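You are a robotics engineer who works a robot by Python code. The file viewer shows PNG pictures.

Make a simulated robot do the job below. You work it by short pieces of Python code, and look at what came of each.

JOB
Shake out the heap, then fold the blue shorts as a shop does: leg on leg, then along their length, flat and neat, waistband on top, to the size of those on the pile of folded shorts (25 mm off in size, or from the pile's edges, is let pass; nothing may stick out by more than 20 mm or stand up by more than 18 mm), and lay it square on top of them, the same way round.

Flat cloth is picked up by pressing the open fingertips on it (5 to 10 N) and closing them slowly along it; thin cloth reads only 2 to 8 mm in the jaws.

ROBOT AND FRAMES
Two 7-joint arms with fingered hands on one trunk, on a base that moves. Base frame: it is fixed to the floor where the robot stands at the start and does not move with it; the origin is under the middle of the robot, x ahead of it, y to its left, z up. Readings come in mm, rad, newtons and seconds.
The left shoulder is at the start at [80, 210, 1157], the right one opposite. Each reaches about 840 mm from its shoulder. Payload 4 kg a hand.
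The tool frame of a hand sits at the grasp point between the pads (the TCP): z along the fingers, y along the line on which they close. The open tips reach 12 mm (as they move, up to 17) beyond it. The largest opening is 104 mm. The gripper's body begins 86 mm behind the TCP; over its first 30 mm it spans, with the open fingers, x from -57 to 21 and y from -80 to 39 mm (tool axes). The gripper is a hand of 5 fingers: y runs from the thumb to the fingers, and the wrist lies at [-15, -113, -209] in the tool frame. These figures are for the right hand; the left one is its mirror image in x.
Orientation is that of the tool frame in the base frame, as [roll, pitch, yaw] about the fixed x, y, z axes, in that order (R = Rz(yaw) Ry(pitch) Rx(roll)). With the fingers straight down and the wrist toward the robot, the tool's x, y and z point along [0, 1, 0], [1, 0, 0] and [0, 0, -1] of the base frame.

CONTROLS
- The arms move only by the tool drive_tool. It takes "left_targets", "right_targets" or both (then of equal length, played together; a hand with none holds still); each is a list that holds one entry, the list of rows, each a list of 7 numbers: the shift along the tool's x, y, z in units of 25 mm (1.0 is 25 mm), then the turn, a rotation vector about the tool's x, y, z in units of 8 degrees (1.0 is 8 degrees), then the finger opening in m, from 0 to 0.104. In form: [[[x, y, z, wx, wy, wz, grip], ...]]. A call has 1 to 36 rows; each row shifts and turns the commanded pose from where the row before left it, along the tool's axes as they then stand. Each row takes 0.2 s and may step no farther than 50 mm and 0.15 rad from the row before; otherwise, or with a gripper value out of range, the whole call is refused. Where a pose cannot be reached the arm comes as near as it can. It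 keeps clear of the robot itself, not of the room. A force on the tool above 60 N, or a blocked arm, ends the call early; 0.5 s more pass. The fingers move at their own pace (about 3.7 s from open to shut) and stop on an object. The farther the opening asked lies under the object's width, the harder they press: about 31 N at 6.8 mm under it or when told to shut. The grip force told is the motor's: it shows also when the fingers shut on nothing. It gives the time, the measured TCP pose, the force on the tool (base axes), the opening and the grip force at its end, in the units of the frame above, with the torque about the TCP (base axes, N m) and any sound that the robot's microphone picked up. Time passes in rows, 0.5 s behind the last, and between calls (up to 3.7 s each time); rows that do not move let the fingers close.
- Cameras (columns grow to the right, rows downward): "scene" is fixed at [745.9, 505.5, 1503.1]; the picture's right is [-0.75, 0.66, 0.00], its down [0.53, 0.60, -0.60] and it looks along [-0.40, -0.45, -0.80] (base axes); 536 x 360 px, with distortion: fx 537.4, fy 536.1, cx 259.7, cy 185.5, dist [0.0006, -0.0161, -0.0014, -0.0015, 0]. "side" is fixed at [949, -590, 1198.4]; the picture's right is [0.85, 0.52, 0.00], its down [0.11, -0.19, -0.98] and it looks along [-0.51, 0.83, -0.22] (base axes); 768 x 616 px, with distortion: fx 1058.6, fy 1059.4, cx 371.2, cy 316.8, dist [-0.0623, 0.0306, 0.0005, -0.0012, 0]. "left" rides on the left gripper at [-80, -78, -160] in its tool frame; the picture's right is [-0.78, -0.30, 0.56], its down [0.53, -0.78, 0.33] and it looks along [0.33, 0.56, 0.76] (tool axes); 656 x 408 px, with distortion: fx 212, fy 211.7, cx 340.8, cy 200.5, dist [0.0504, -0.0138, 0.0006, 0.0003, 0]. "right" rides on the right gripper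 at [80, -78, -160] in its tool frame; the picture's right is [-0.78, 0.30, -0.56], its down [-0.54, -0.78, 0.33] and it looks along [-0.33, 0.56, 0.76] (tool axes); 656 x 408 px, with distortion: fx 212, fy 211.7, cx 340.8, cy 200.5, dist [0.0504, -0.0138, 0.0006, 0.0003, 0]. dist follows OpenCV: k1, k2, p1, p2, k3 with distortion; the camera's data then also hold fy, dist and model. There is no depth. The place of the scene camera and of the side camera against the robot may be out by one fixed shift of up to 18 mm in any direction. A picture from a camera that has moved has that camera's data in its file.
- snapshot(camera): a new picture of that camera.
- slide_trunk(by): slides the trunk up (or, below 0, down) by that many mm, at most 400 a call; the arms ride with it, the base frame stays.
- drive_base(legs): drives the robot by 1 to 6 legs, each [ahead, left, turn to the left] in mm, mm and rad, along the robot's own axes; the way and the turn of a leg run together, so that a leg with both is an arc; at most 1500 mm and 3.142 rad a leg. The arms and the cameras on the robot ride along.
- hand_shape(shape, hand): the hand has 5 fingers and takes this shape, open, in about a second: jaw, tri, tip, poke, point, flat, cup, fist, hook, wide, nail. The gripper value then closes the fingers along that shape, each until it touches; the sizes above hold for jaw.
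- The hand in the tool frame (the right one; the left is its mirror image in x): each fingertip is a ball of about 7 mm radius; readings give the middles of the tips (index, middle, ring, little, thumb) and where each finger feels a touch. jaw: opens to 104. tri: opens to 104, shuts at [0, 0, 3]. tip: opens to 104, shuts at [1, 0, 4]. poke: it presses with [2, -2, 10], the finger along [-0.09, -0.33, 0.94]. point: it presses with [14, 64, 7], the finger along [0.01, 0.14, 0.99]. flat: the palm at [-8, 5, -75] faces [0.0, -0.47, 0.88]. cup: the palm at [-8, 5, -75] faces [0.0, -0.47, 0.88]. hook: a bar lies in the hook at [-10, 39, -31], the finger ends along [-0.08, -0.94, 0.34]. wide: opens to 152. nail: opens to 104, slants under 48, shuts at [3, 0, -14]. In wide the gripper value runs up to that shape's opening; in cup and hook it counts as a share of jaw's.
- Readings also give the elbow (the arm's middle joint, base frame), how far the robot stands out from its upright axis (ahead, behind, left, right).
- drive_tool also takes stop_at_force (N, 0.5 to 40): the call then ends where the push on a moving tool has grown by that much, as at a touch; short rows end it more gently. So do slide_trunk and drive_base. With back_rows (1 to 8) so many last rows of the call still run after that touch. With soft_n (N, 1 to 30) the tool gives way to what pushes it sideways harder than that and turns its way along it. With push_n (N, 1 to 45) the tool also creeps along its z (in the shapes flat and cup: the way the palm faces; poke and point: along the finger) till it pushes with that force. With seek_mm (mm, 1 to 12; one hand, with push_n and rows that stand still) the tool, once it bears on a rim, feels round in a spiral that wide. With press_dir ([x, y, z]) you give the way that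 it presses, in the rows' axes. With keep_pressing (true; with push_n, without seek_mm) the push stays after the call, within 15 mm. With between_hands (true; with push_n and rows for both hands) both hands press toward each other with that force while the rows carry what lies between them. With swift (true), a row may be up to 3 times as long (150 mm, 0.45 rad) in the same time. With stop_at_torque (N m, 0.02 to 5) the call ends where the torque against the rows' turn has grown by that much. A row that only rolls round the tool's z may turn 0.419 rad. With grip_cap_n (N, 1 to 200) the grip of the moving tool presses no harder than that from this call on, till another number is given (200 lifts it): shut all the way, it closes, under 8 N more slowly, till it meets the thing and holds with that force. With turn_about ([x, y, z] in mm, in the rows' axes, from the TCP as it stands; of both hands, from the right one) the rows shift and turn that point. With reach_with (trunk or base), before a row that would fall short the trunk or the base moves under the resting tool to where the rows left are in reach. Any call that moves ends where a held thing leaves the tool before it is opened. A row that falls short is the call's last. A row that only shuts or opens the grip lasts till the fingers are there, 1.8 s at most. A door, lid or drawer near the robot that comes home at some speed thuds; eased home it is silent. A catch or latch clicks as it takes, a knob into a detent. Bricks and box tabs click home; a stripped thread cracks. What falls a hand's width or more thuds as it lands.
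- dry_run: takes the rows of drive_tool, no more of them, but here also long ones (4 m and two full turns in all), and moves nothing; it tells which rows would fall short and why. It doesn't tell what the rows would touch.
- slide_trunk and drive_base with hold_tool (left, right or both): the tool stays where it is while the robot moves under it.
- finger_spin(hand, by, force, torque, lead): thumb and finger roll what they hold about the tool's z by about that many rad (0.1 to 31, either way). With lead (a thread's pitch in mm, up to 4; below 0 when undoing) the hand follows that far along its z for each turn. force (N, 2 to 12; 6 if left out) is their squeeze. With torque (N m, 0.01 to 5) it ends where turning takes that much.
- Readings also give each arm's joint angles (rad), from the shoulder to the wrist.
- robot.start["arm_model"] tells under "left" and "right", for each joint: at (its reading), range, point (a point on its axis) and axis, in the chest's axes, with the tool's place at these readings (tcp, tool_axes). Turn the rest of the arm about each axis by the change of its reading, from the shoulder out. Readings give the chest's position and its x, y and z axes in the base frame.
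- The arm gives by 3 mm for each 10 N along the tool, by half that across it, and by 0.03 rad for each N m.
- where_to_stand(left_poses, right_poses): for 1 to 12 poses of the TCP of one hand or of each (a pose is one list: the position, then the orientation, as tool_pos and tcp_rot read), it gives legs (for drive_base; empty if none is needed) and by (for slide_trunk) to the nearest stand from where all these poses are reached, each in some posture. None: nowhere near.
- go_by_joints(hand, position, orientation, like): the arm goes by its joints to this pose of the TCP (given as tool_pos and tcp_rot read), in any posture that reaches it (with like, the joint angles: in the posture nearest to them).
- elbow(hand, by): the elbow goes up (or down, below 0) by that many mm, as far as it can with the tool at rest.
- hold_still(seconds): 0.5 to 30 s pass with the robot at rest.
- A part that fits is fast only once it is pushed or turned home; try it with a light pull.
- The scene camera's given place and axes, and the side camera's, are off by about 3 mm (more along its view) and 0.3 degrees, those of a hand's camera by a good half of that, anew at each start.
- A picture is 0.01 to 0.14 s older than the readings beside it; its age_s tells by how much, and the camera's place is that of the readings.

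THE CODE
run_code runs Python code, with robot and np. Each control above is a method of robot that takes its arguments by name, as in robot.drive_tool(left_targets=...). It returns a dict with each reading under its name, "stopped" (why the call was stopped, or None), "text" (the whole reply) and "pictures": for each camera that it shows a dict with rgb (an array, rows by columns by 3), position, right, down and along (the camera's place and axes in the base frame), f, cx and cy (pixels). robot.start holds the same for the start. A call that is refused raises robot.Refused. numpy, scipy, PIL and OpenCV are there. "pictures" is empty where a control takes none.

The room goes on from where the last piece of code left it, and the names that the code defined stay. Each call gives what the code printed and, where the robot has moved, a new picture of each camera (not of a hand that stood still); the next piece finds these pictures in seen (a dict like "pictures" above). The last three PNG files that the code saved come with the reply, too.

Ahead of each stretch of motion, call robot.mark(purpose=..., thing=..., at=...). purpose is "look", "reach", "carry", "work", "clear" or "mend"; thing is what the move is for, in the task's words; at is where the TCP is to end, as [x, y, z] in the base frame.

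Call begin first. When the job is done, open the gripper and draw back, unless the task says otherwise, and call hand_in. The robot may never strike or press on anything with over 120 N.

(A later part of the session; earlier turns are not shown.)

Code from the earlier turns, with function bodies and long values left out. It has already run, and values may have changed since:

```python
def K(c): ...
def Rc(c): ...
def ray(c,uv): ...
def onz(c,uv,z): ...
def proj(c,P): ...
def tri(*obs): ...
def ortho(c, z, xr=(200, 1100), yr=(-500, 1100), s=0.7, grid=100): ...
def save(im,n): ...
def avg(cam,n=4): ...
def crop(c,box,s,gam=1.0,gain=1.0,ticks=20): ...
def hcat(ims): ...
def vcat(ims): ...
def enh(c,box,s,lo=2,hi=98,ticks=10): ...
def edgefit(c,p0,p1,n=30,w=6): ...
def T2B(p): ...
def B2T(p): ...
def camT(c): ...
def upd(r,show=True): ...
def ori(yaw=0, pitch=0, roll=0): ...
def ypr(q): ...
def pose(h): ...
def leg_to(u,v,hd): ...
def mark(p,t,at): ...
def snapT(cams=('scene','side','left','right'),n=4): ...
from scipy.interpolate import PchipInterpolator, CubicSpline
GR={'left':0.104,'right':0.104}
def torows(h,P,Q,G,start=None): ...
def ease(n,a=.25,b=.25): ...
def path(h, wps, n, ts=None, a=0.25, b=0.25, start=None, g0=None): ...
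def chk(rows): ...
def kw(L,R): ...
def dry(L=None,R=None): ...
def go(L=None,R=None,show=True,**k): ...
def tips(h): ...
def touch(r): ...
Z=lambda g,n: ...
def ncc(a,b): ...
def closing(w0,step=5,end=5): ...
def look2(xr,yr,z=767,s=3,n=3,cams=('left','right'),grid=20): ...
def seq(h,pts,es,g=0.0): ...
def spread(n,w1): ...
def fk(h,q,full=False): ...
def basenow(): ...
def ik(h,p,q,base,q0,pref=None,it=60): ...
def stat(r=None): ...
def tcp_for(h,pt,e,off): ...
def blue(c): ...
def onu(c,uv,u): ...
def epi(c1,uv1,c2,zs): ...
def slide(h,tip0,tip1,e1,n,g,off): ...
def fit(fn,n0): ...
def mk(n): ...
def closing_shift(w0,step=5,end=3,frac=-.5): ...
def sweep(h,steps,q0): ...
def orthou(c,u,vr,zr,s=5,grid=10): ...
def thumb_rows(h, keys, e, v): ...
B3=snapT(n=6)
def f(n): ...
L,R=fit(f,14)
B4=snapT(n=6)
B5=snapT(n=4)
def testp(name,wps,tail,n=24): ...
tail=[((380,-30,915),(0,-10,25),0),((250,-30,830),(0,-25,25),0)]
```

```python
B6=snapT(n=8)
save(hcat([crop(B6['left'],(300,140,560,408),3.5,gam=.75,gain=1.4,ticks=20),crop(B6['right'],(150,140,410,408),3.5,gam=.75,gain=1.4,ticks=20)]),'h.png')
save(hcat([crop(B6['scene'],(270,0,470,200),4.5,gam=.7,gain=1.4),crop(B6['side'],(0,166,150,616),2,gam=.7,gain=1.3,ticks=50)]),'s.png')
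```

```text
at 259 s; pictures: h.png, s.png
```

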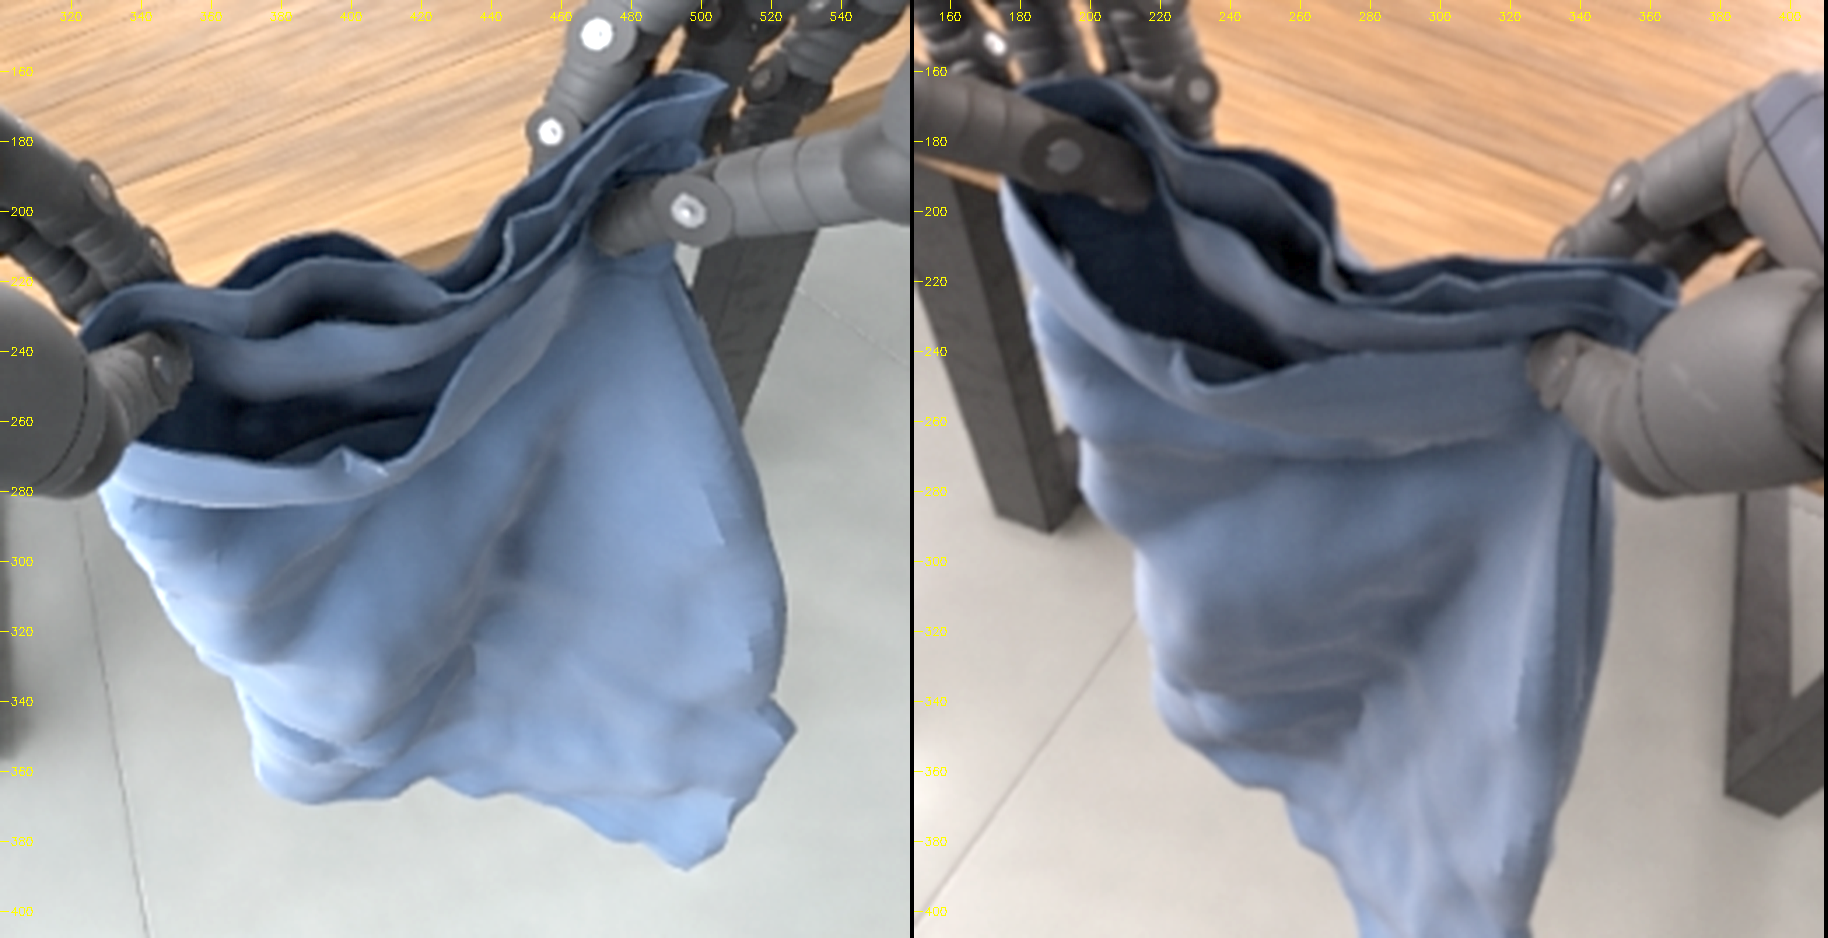

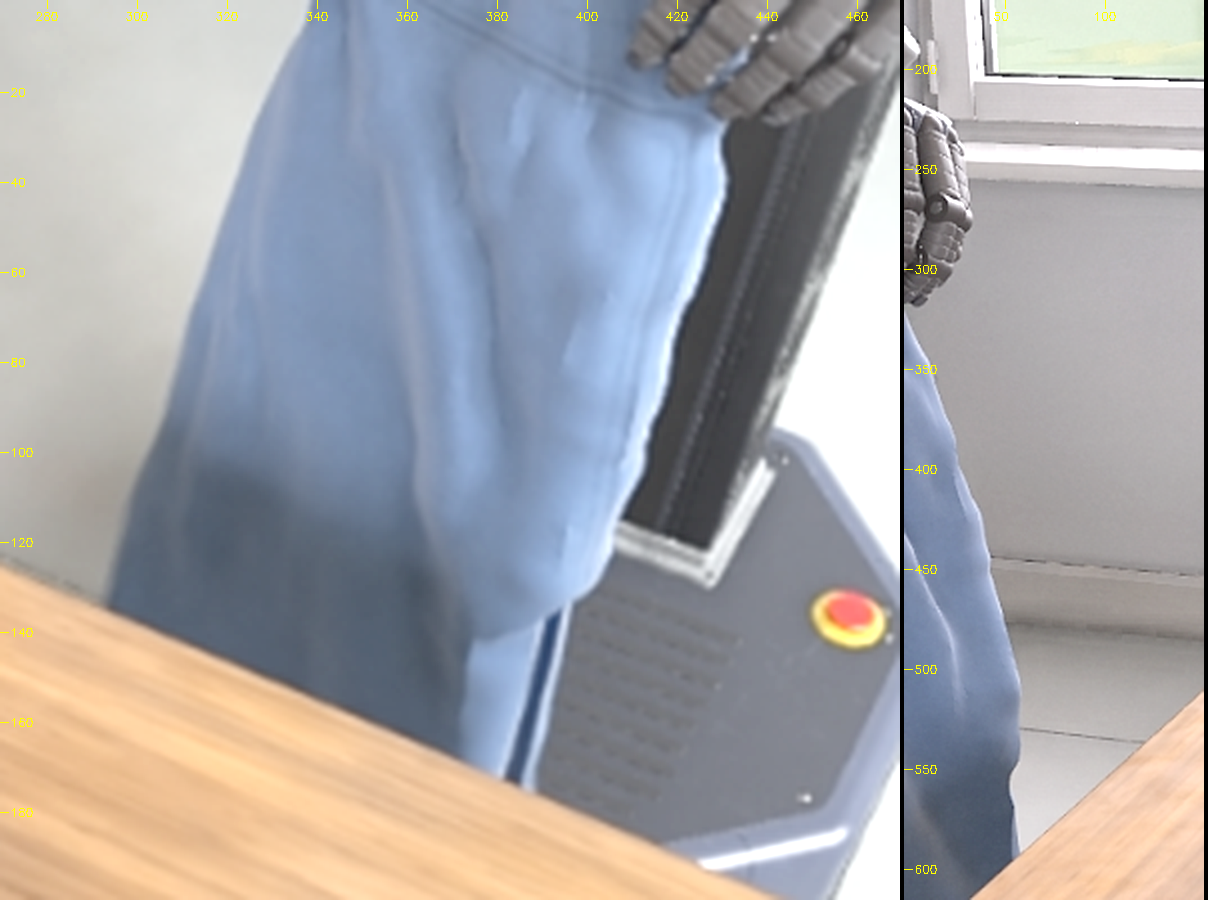

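```python
mark('mend','blue shorts hanging off the table edge',(83,91,1183))
r=upd(robot.slide_trunk(by=220))
B7=snapT(n=4)
def testp(name,wps,tail,n=24,h='right',ts=None):
    R=path(h,wps,n,a=.15,b=.15,ts=ts)
    P,e=wps[-1][0],wps[-1][1]
    R2=path(h,tail,36-n,start=(np.array(P,float),ori(*e)),a=.01,b=.01)
    t=robot.dry_run(**{h+'_targets':[R+R2]})['text'].split('\n')[0]
    print(name,chk(R),t[:230])
tail=[((300,-30,1240),(0,0,25),0),((200,-30,1150),(0,-25,25),0)]
for pit,rol,uu in [(30,35,440),(35,38,450),(40,38,460),(35,42,440),(25,40,430),(45,35,470)]:
    testp((pit,rol,uu),[((140,-30,1240),(0,pit,rol),0),((uu,-30,1245),(0,pit,rol),0),((435,-30,1243),(0,10,27),0)],tail)
```

```text
stopped: None clock 261.7
left T [  84.9   91.3 1182.1] ypr [  0.   18.2 -24.8] F [ 0.7 -1.6 -3.4] w 3.1 gf 31.5 elb [-191.  468. 1264.]
right T [  80.2  -30.5 1178.6] ypr [ 0.2 20.1 25.1] F [-1.   0.1 -1.7] w 2.7 gf 31.1 elb [ -51. -402. 1440.]
base T [-328.   32.] hd -0.3 chest z 1455.7
q [1.255, 0.846, -2.089, 2.269, -0.08, -0.986, 1.433] [0.794, 1.471, -2.328, 2.269, 2.861, 1.105, -0.784]
(30, 35, 440) (np.float64(32.0), np.float64(0.108)) right hand would fall short: row 28 (row 28: the arm would meet the robot's body; short by 8.0 mm and 0.017 rad; another posture of the arm reaches the last pose; with reach_with the robot looks for a place from which the rows are
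(35, 38, 450) (np.float64(34.2), np.float64(0.122)) every row is in reach
(40, 38, 460) (np.float64(37.6), np.float64(0.132)) right hand would fall short: row 26, 28, 29, 30, 31, 33, 35 (row 26: joint 3, 7 at its end (1 is at the shoulder); short by 12.0 mm and 0.035 rad; another posture of the arm reaches the last pose; with reach_with the robot looks f
(35, 42, 440) (np.float64(33.5), np.float64(0.128)) every row is in reach
(25, 40, 430) (np.float64(28.9), np.float64(0.114)) right hand would fall short: row 29 (row 29: the arm would meet the robot's body; short by 16.0 mm and 0.035 rad; another posture of the arm reaches the last pose; with reach_with the robot looks for a place from which the rows ar
(45, 35, 470) (np.float64(42.1), np.float64(0.141)) right hand would fall short: row 26, 28, 29, 30, 31, 33, 35 (row 26: joint 3, 7 at its end (1 is at the shoulder); short by 12.0 mm and 0.035 rad; another posture of the arm reaches the last pose; with reach_with the robot looks f
at 263 s; pictures: scene, right, left, side
```

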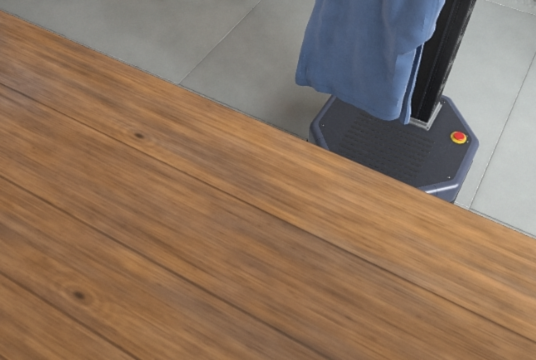

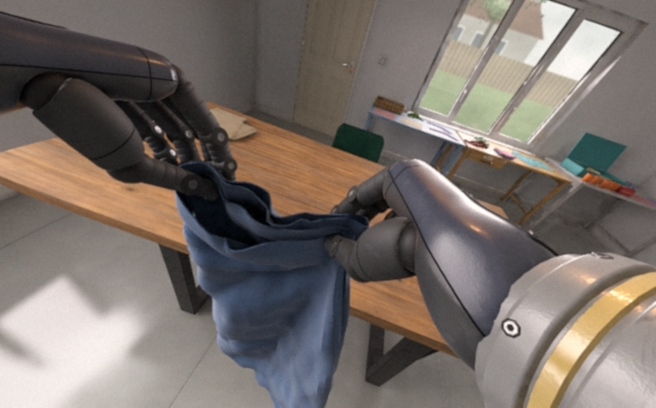

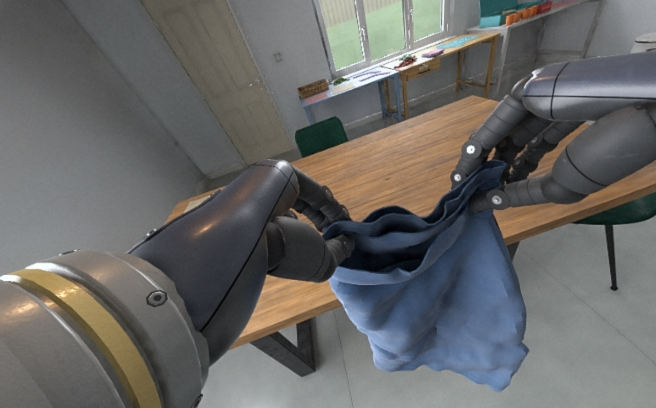

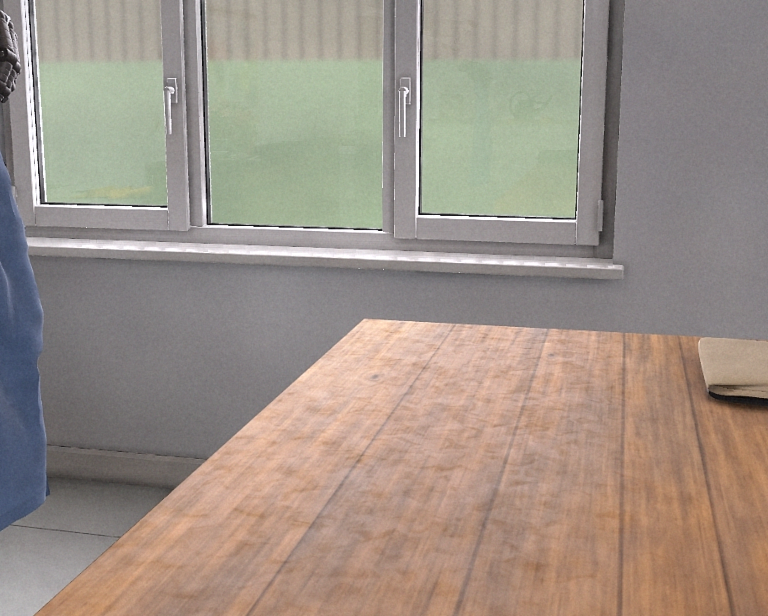

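```python
def f(n):
    ts=[.22,.78,1]
    L=path('left',[((140,90,1243),(0,18,-25),0),((450,90,1250),(0,15,-25),0),((437,90,1248),(0,10,-25),0)],n,ts=ts,a=.15,b=.1)
    R=path('right',[((140,-31,1240),(0,35,40),0),((447,-31,1245),(0,35,40),0),((435,-31,1243),(0,10,27),0)],n,ts=ts,a=.15,b=.1)
    return L,R
L,R=fit(f,24)
tl=lambda h,v_,s:path(h,[((300,v_,1240),(0,0,25*s),0),((200,v_,1150),(0,-25,25*s),0)],36-len(L),start=(np.array([436,v_,1245.]),ori(0,10,26*s)),a=.01,b=.01)
dry(L+tl('left',90,-1),R+tl('right',-31,1))
```

```text
steps [(np.float64(36.1), np.float64(0.088)), (np.float64(35.6), np.float64(0.139))]
every row is in reach
left fingertips at the last pose, as now bent (base frame): [[173.0, 144.0, 1148.0], [164.0, 158.0, 1143.0], [152.0, 172.0, 1142.0], [151.0, 190.0, 1146.0], [159.0, 147.0, 1155.0]]
right fingertips at the last pose, as now bent (base frame): [[204.0, 45.0, 1144.0], [206.0, 27.0, 1137.0], [203.0, 9.0, 1135.0], [213.0, -7.0, 1140.0], [194.0, 33.0, 1150.0]]
at 263 s; pictures: scene, side
```

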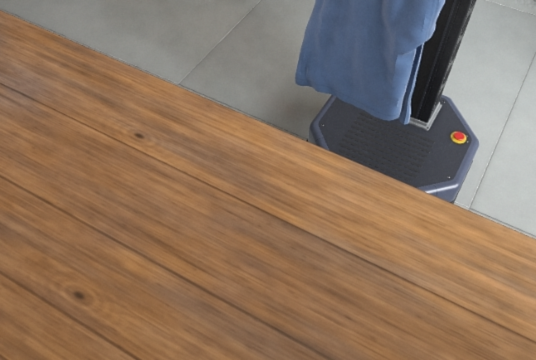

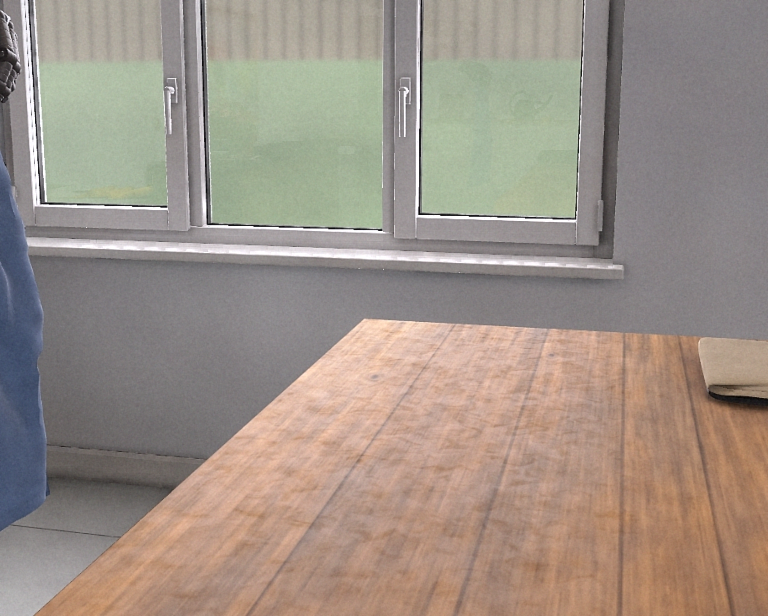

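```python
mark('mend','blue shorts back over the table',(437,90,1248))
r=go(L,R)
B8=snapT(n=6)
save(hcat([crop(B8['left'],(300,140,560,408),3.2,gam=.75,gain=1.4,ticks=20),crop(B8['scene'],(230,0,480,268),3.2,gam=.7,gain=1.4)]),'h.png')
```

```text
stopped: None clock 268.6
left T [ 435.5   88.8 1249.3] ypr [ -0.1  10.2 -24.8] F [ 2.2 -1.3 -2.4] w 3.1 gf 31.6 elb [  28.  345. 1395.]
right T [ 433.3  -30.9 1244.3] ypr [-0.1 10.2 26.9] F [ 0.3 -0.5 -0.1] w 2.7 gf 31.1 elb [  31. -289. 1465.]
base T [-328.   32.] hd -0.3 chest z 1459.3
q [0.295, 1.372, -1.318, 0.801, 1.197, -0.688, 0.613] [0.311, 1.573, -1.845, 0.801, 1.758, -0.44, 0.593]
at 270 s; pictures: scene, right, left, side, h.png
```

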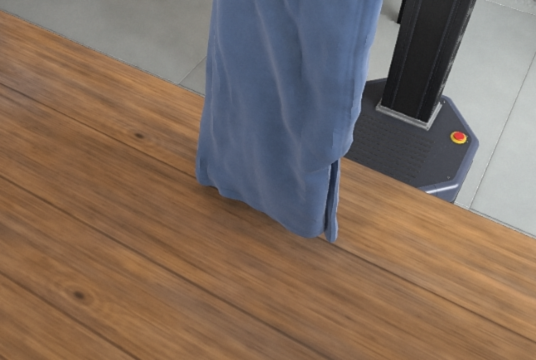

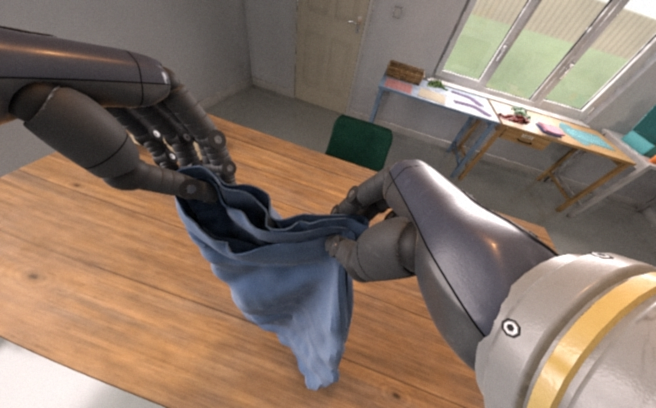

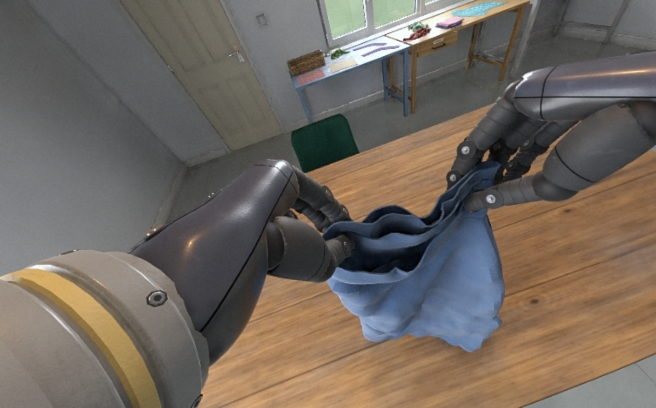

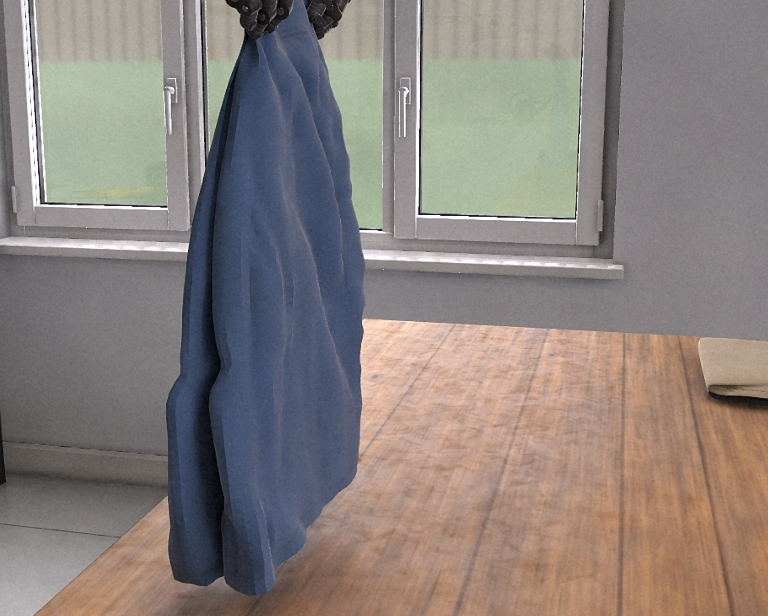

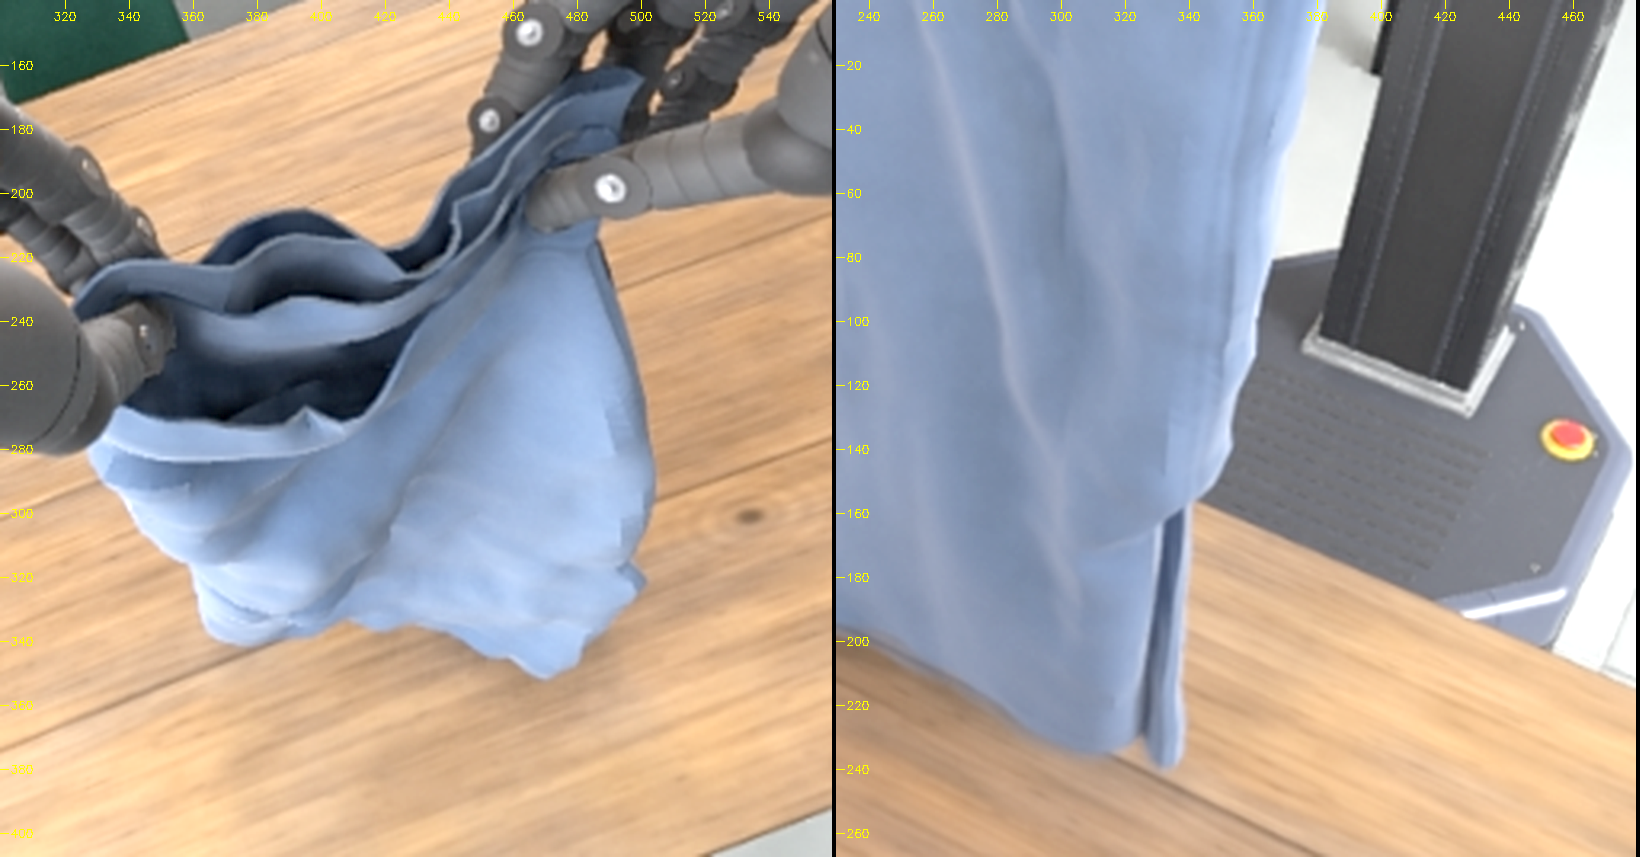

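```python
S,D,Lc,Rc_=B8['scene'],B8['side'],B8['left'],B8['right']
save(hcat([crop(S,(180,130,360,260),5,gam=.7,gain=1.4,ticks=10),crop(D,(150,430,380,616),3.5,gam=.7,gain=1.4)]),'s.png')
print('B outer',tri((D,(198,586)),(Lc,(470,351)),(Rc_,(315,390))))
print('T outer',tri((D,(250,595)),(S,(207,185))))
print('T inner',tri((D,(352,484)),(S,(315,236))))
for z in (790,810,830):print(z,onz(S,(333,240),z).round(0),onz(S,(315,236),z).round(0),onz(S,(205,185),z).round(0))
```

```text
B outer (array([369.3, -82.7, 774.2]), [11.4, 5.5, 10.4])
T outer (array([ 440.7, -101. ,  782. ]), [5.9, 5.9])
T inner (array([465.4, 107.5, 807.8]), [4.4, 4.4])
790 [442. 130. 790.] [450. 103. 790.] [454. -98. 790.]
810 [454. 134. 810.] [462. 107. 810.] [465. -89. 810.]
830 [466. 137. 830.] [473. 111. 830.] [477. -79. 830.]
at 270 s; pictures: s.png
```

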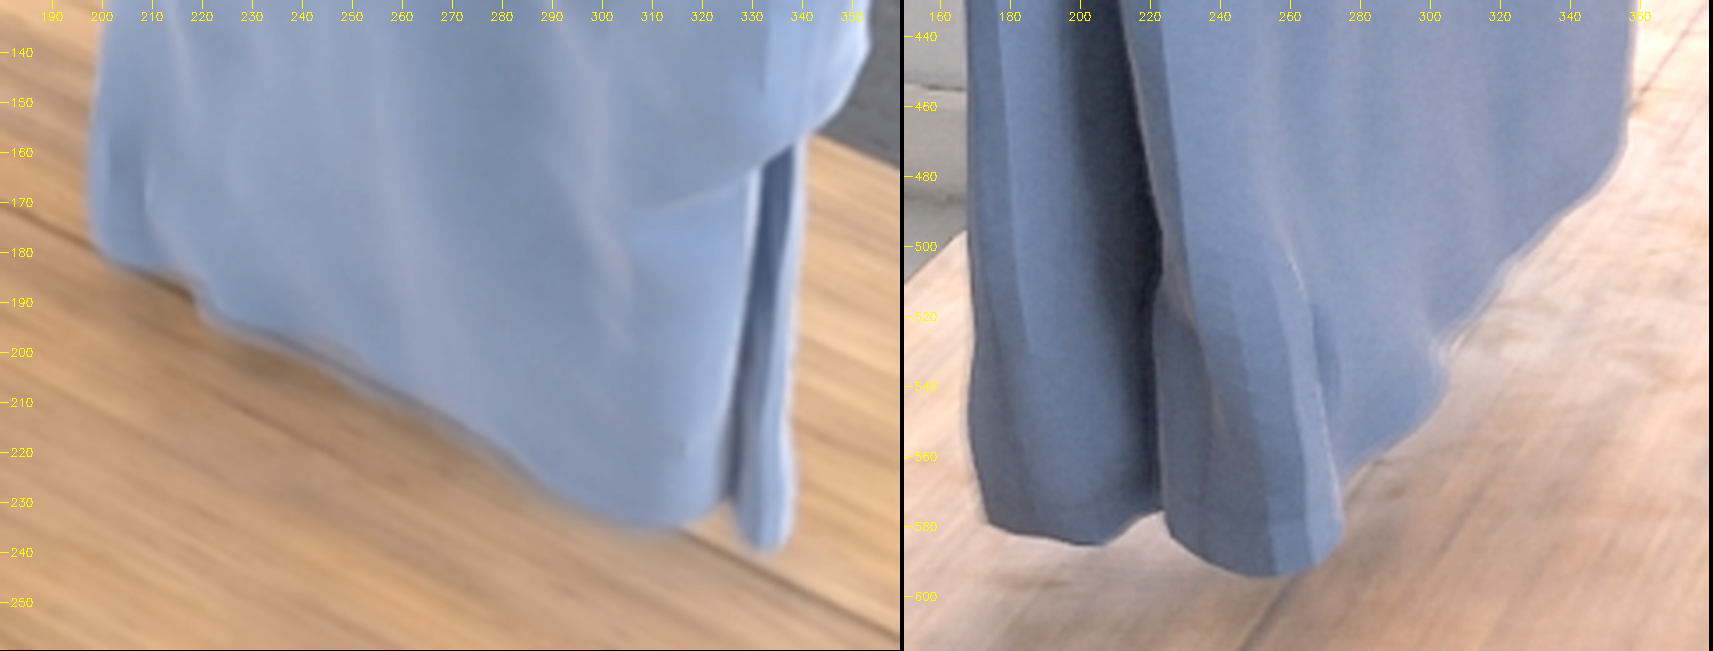

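```python
mark('mend','blue shorts back over the table',(635,90,1248))
r=upd(robot.drive_base(legs=[leg_to(-130,30,0)]))
def f(n):
    W=[(606,1213,12),(480,1075,18),(352,952,18),(268,928,10),(215,968,0),(200,1022,-5)]
    L=path('left',[((u+5,89,z+3),(0,p_,-25),0) for u,z,p_ in W],n,a=.12,b=.15)
    R=path('right',[((u,-31,z),(0,p_,25),0) for u,z,p_ in W],n,a=.12,b=.15)
    return L,R
L,R=fit(f,28);dry(L,R)
```

```text
stopped: None clock 272.6
left T [ 635.6   92.6 1248.1] ypr [  0.3   9.8 -25.1] F [ 1.3  0.2 -1.5] w 3.1 gf 31.4 elb [ 225.  346. 1395.]
right T [ 633.6  -27.2 1243.3] ypr [ 0.3 10.1 26.9] F [-0.8 -0.3 -0.7] w 2.7 gf 30.8 elb [ 231. -287. 1465.]
base T [-128.   32.] hd 0.2 chest z 1459.2
q [0.293, 1.37, -1.312, 0.794, 1.208, -0.691, 0.604] [0.311, 1.573, -1.843, 0.801, 1.758, -0.44, 0.593]
steps [(np.float64(28.4), np.float64(0.074)), (np.float64(28.4), np.float64(0.074))]
every row is in reach
left fingertips at the last pose, as now bent (base frame): [[179.0, 145.0, 1023.0], [172.0, 159.0, 1016.0], [160.0, 173.0, 1013.0], [158.0, 191.0, 1017.0], [164.0, 147.0, 1025.0]]
right fingertips at the last pose, as now bent (base frame): [[206.0, 45.0, 1019.0], [211.0, 28.0, 1012.0], [209.0, 9.0, 1009.0], [217.0, -7.0, 1014.0], [195.0, 33.0, 1021.0]]
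at 273 s; pictures: scene, right, left, side
```

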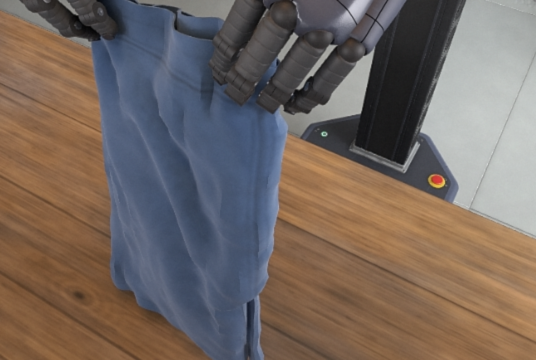

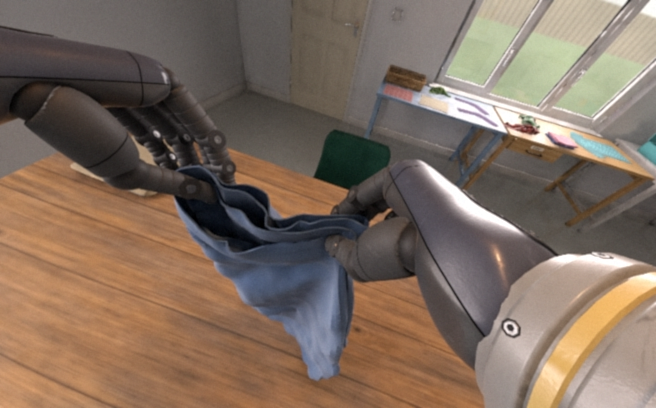

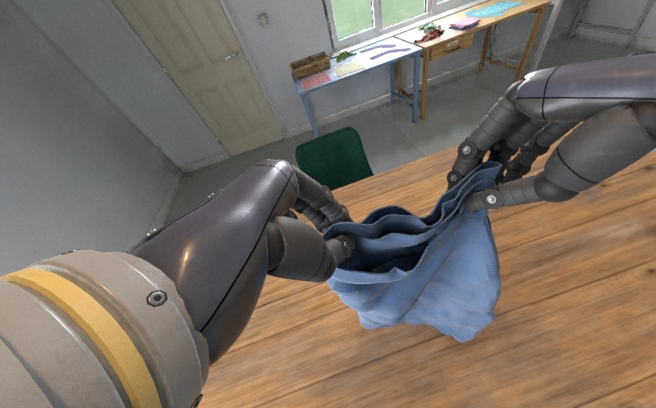

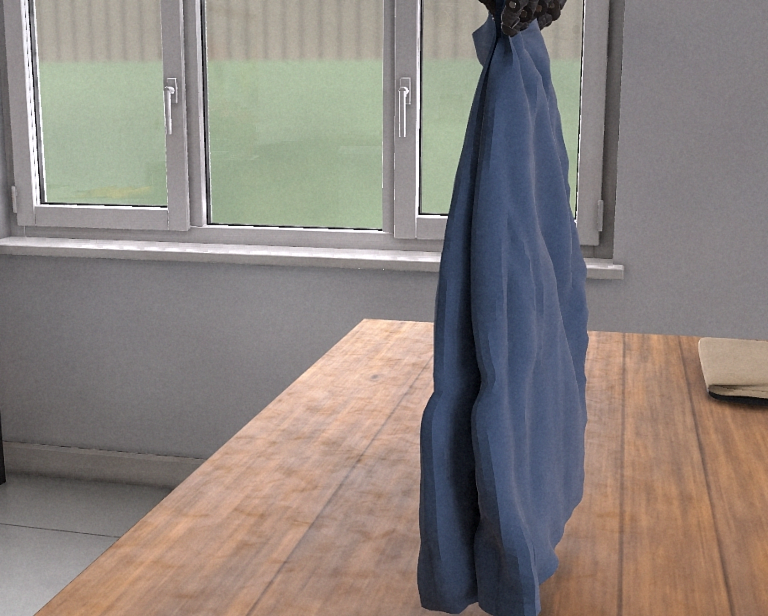

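```python
mark('work','fold blue shorts along their length',(205,89,1025))
r=go(L,R)
B9=snapT(n=6)
save(crop(B9['scene'],(120,0,480,300),3.5,gam=.8,gain=1.2),'s.png')
save(hcat([ortho(B9[k],768,xr=(200,560),yr=(-220,180),s=1.6,grid=50) for k in ['scene','right','left']]),'o.png')
```

```text
stopped: None clock 279.6
left T [ 204.2   89.6 1023.9] ypr [  0.1  -4.9 -25. ] F [ 1.8 -2.5 -2.5] w 3.1 gf 31.0 elb [ -21.  462. 1256.]
right T [ 198.7  -30.8 1021.6] ypr [ 0.  -4.7 25. ] F [-0.9  0.1 -0.5] w 2.7 gf 30.6 elb [ -10. -408. 1269.]
base T [-128.   32.] hd 0.2 chest z 1458.5
q [1.381, 0.778, -2.426, 1.997, 0.021, -0.824, 1.494] [1.346, 0.836, -2.456, 2.004, -0.021, -0.801, 1.593]
at 280 s; pictures: scene, right, left, side, s.png, o.png
```

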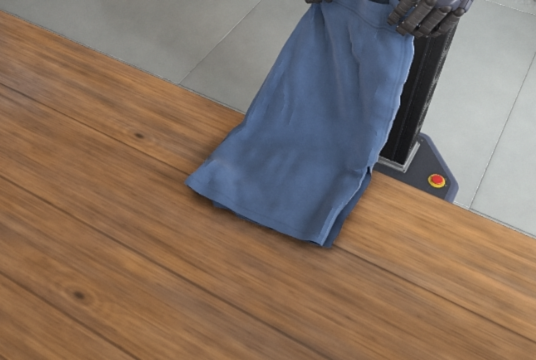

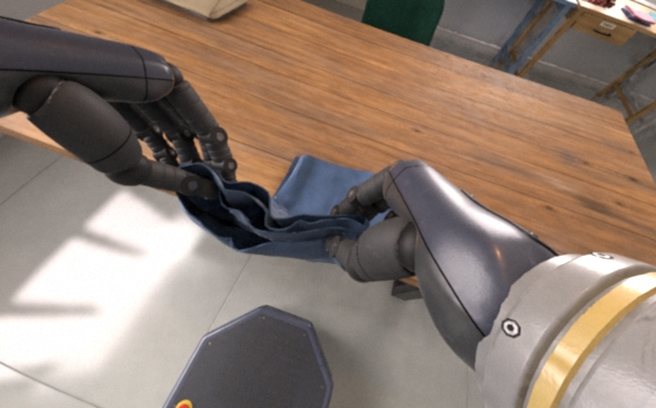

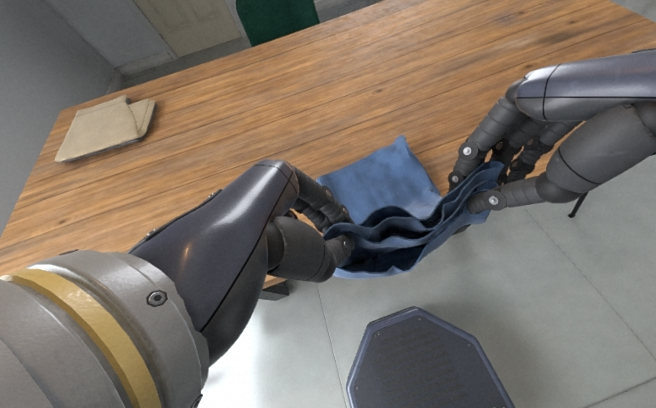

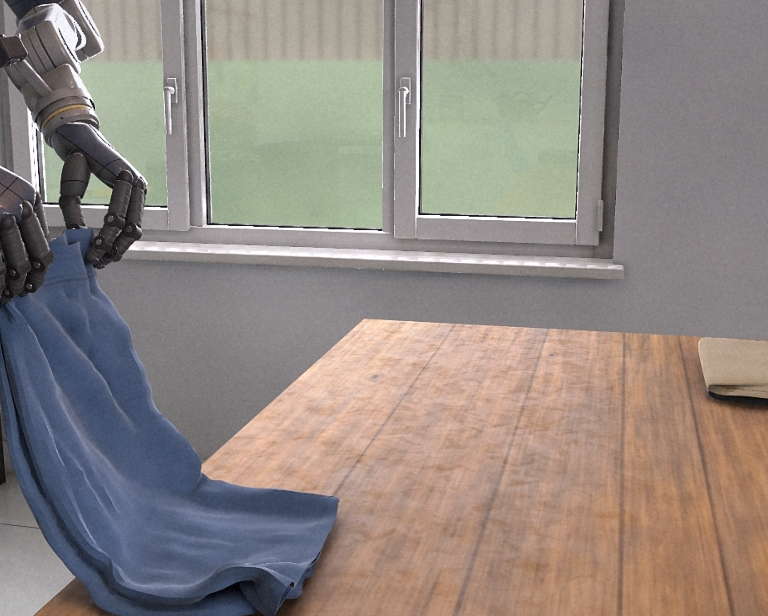

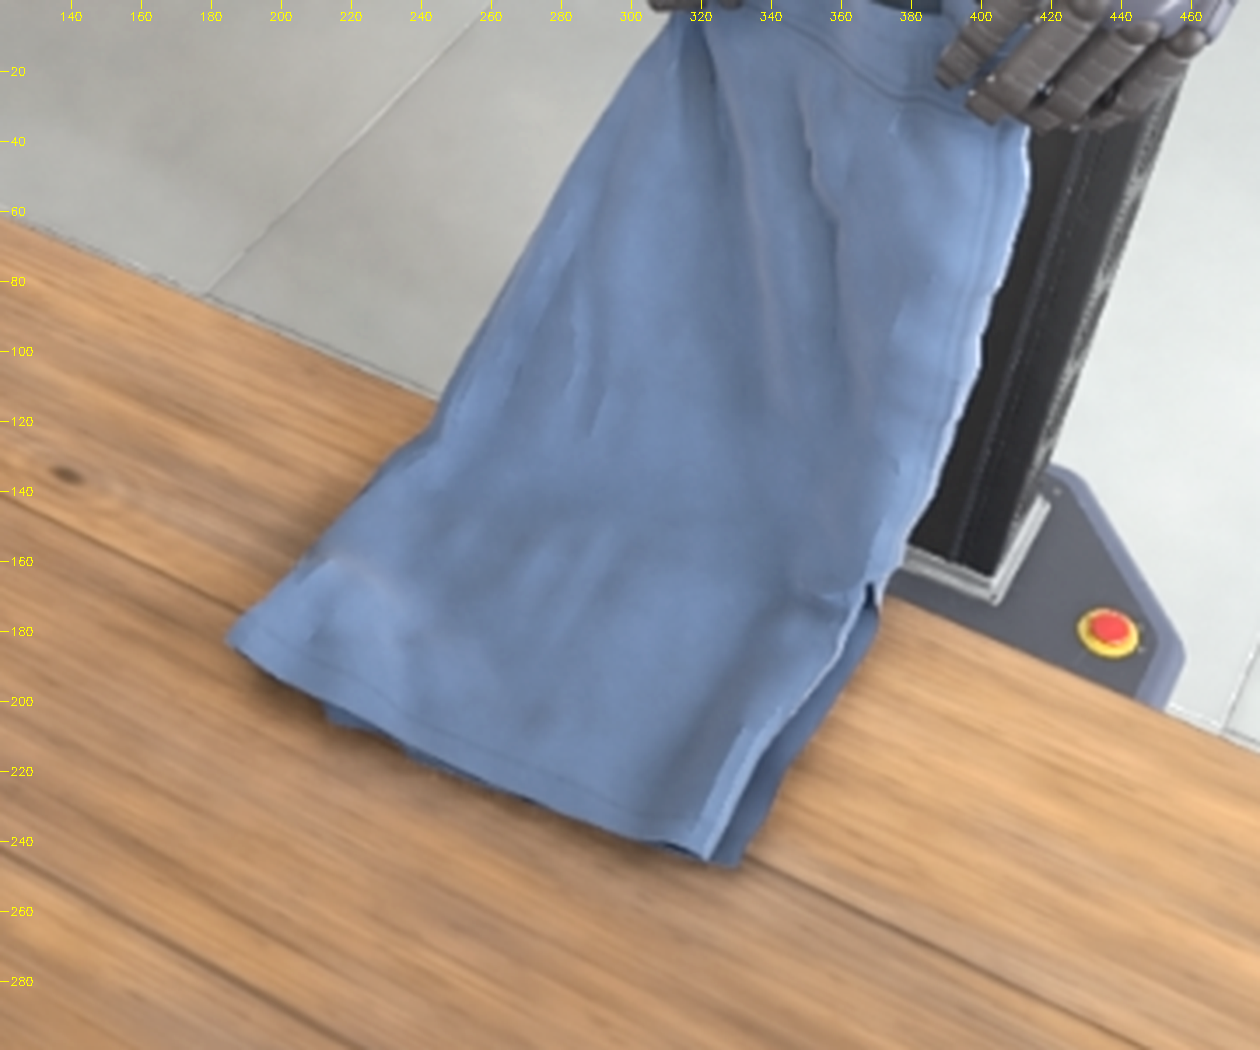

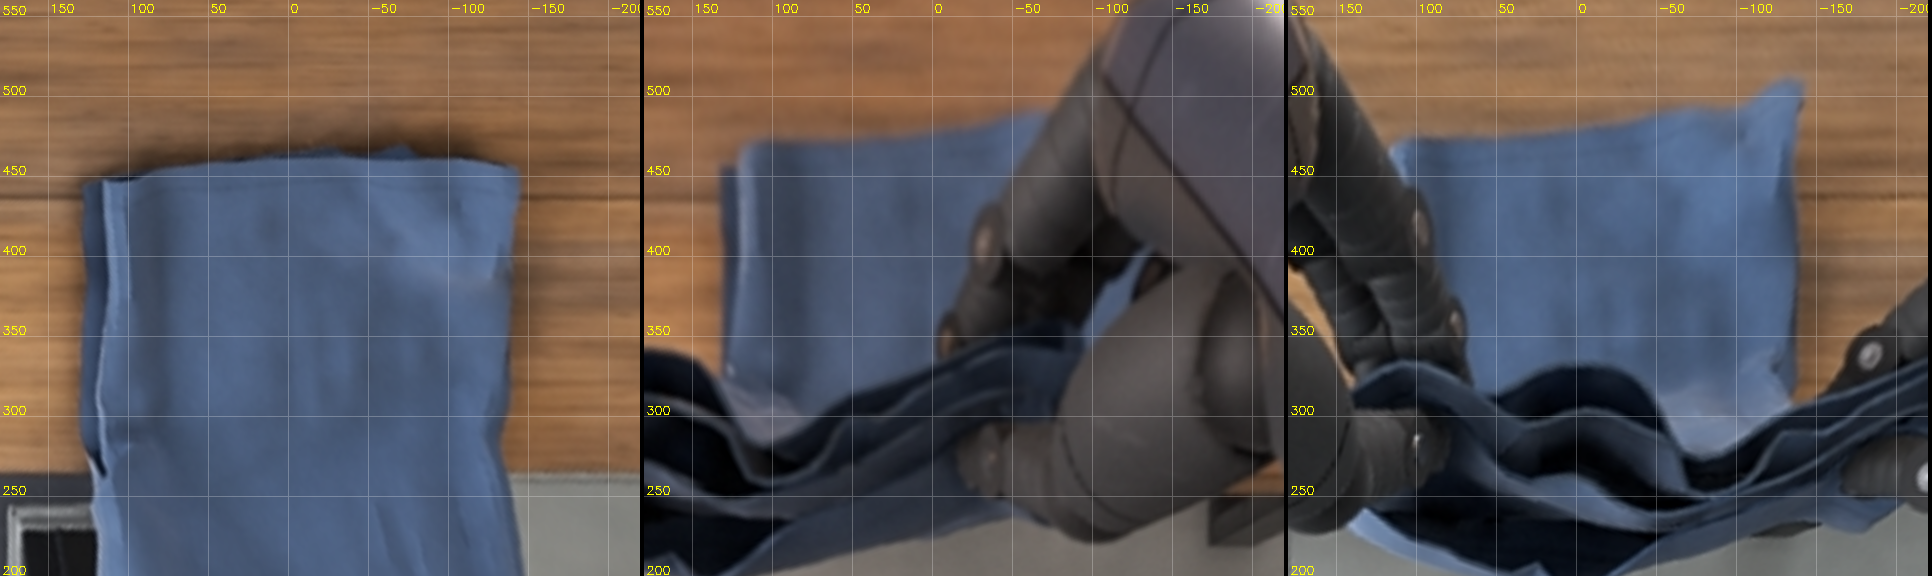

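```python
save(crop(B9['side'],(50,450,370,616),4.5,gam=.65,gain=1.4),'d.png')
save(hcat([crop(B9['scene'],(170,110,280,230),7,gam=.7,gain=1.5,ticks=10),crop(B9['left'],(350,120,460,230),7,gam=.8,gain=1.3,ticks=10)]),'s.png')
```

```text
at 280 s; pictures: d.png, s.png
```

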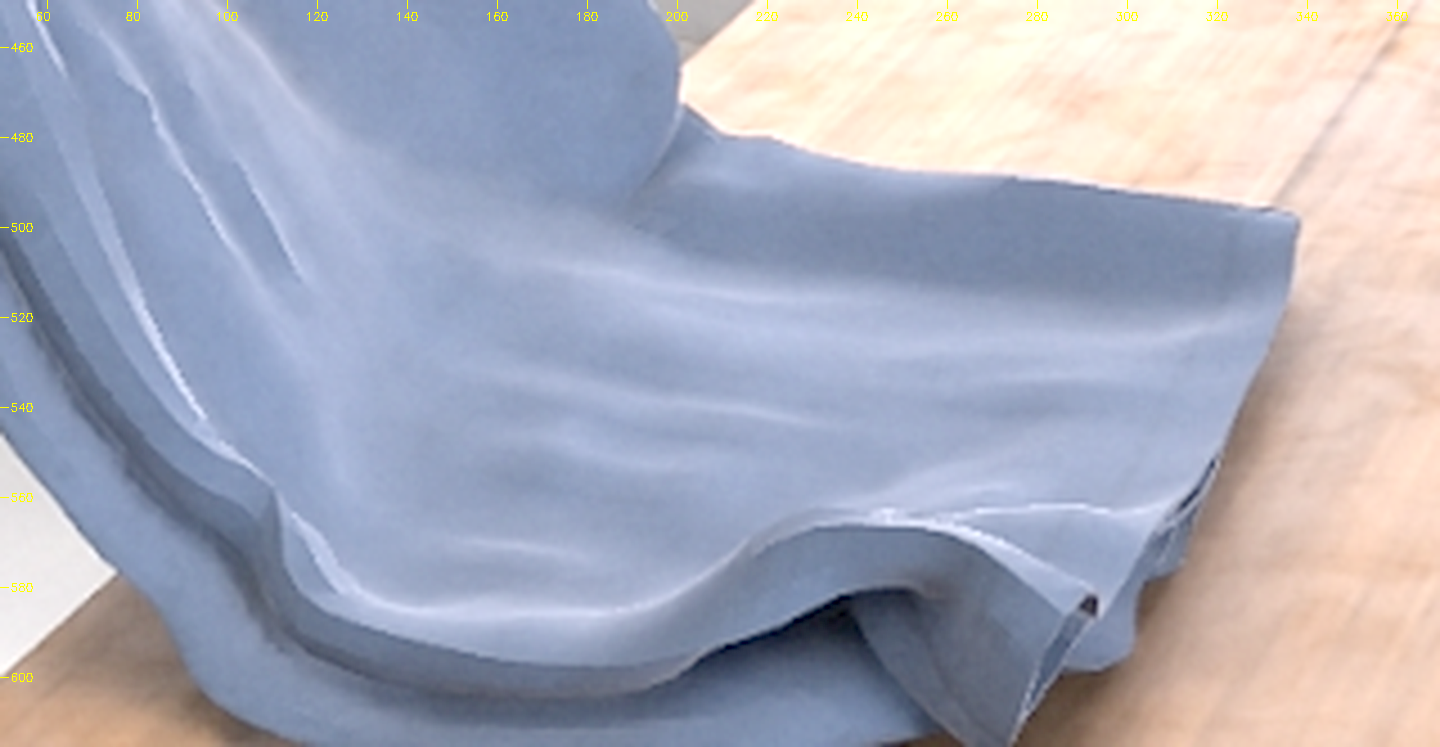

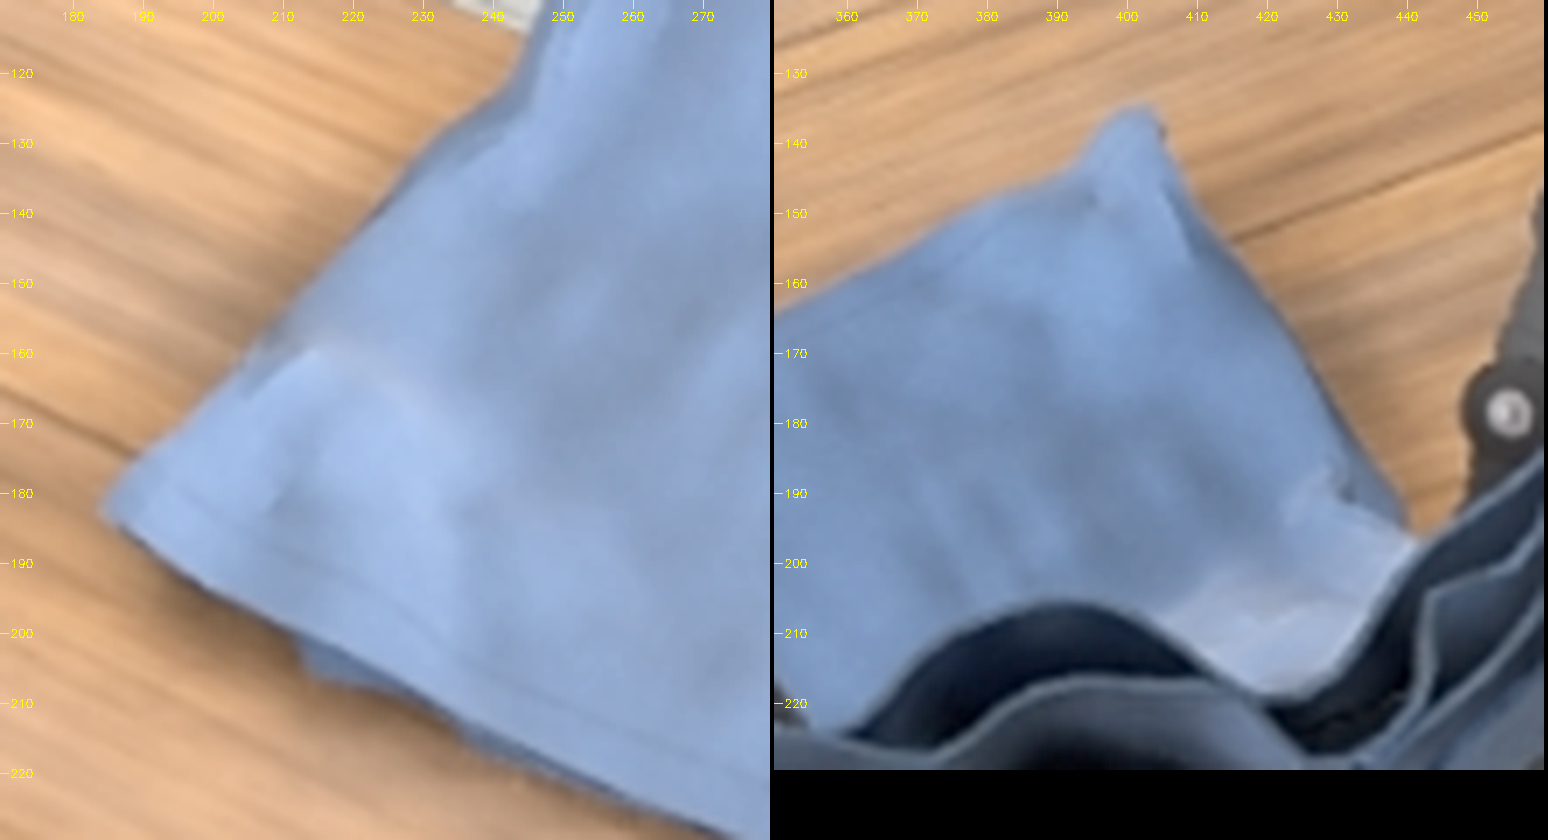

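```python
def f(n):
    L=path('left',[((186,106,1043),(3,-7,-25),0)],n)
    R=path('right',[((186,-14,1046),(3,-7,25),0)],n)
    return L,R
L,R=fit(f,5);dry(L,R)
mark('work','fold blue shorts along their length',(186,106,1043))
r=go(L,R)
B10=snapT(n=6)
save(hcat([ortho(B10[k],768,xr=(200,520),yr=(-200,180),s=2,grid=20) for k in ['scene','left']]),'o.png')
```

```text
steps [(np.float64(8.3), np.float64(0.016)), (np.float64(8.6), np.float64(0.017))]
every row is in reach
left fingertips at the last pose, as now bent (base frame): [[157.0, 155.0, 1041.0], [149.0, 169.0, 1035.0], [136.0, 182.0, 1032.0], [133.0, 200.0, 1036.0], [141.0, 157.0, 1044.0]]
right fingertips at the last pose, as now bent (base frame): [[188.0, 57.0, 1044.0], [194.0, 40.0, 1036.0], [193.0, 22.0, 1033.0], [202.0, 6.0, 1038.0], [178.0, 44.0, 1046.0]]
stopped: None clock 281.4
left T [ 186.3  106.  1043.5] ypr [  2.5  -7.1 -25.2] F [ 1.4 -4.5 -2.2] w 1.6 gf 30.5 elb [ -34.  476. 1271.]
right T [ 186.3  -14.3 1045.3] ypr [ 3.  -7.3 24.7] F [-1.1  0.4 -0.8] w 2.7 gf 31.0 elb [  11. -406. 1272.]
base T [-128.   32.] hd 0.2 chest z 1458.5
q [1.449, 0.846, -2.464, 2.105, 0.052, -0.88, 1.524] [1.253, 0.852, -2.379, 2.08, 0.106, -0.904, 1.536]
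at 282 s; pictures: scene, right, left, side, o.png
```

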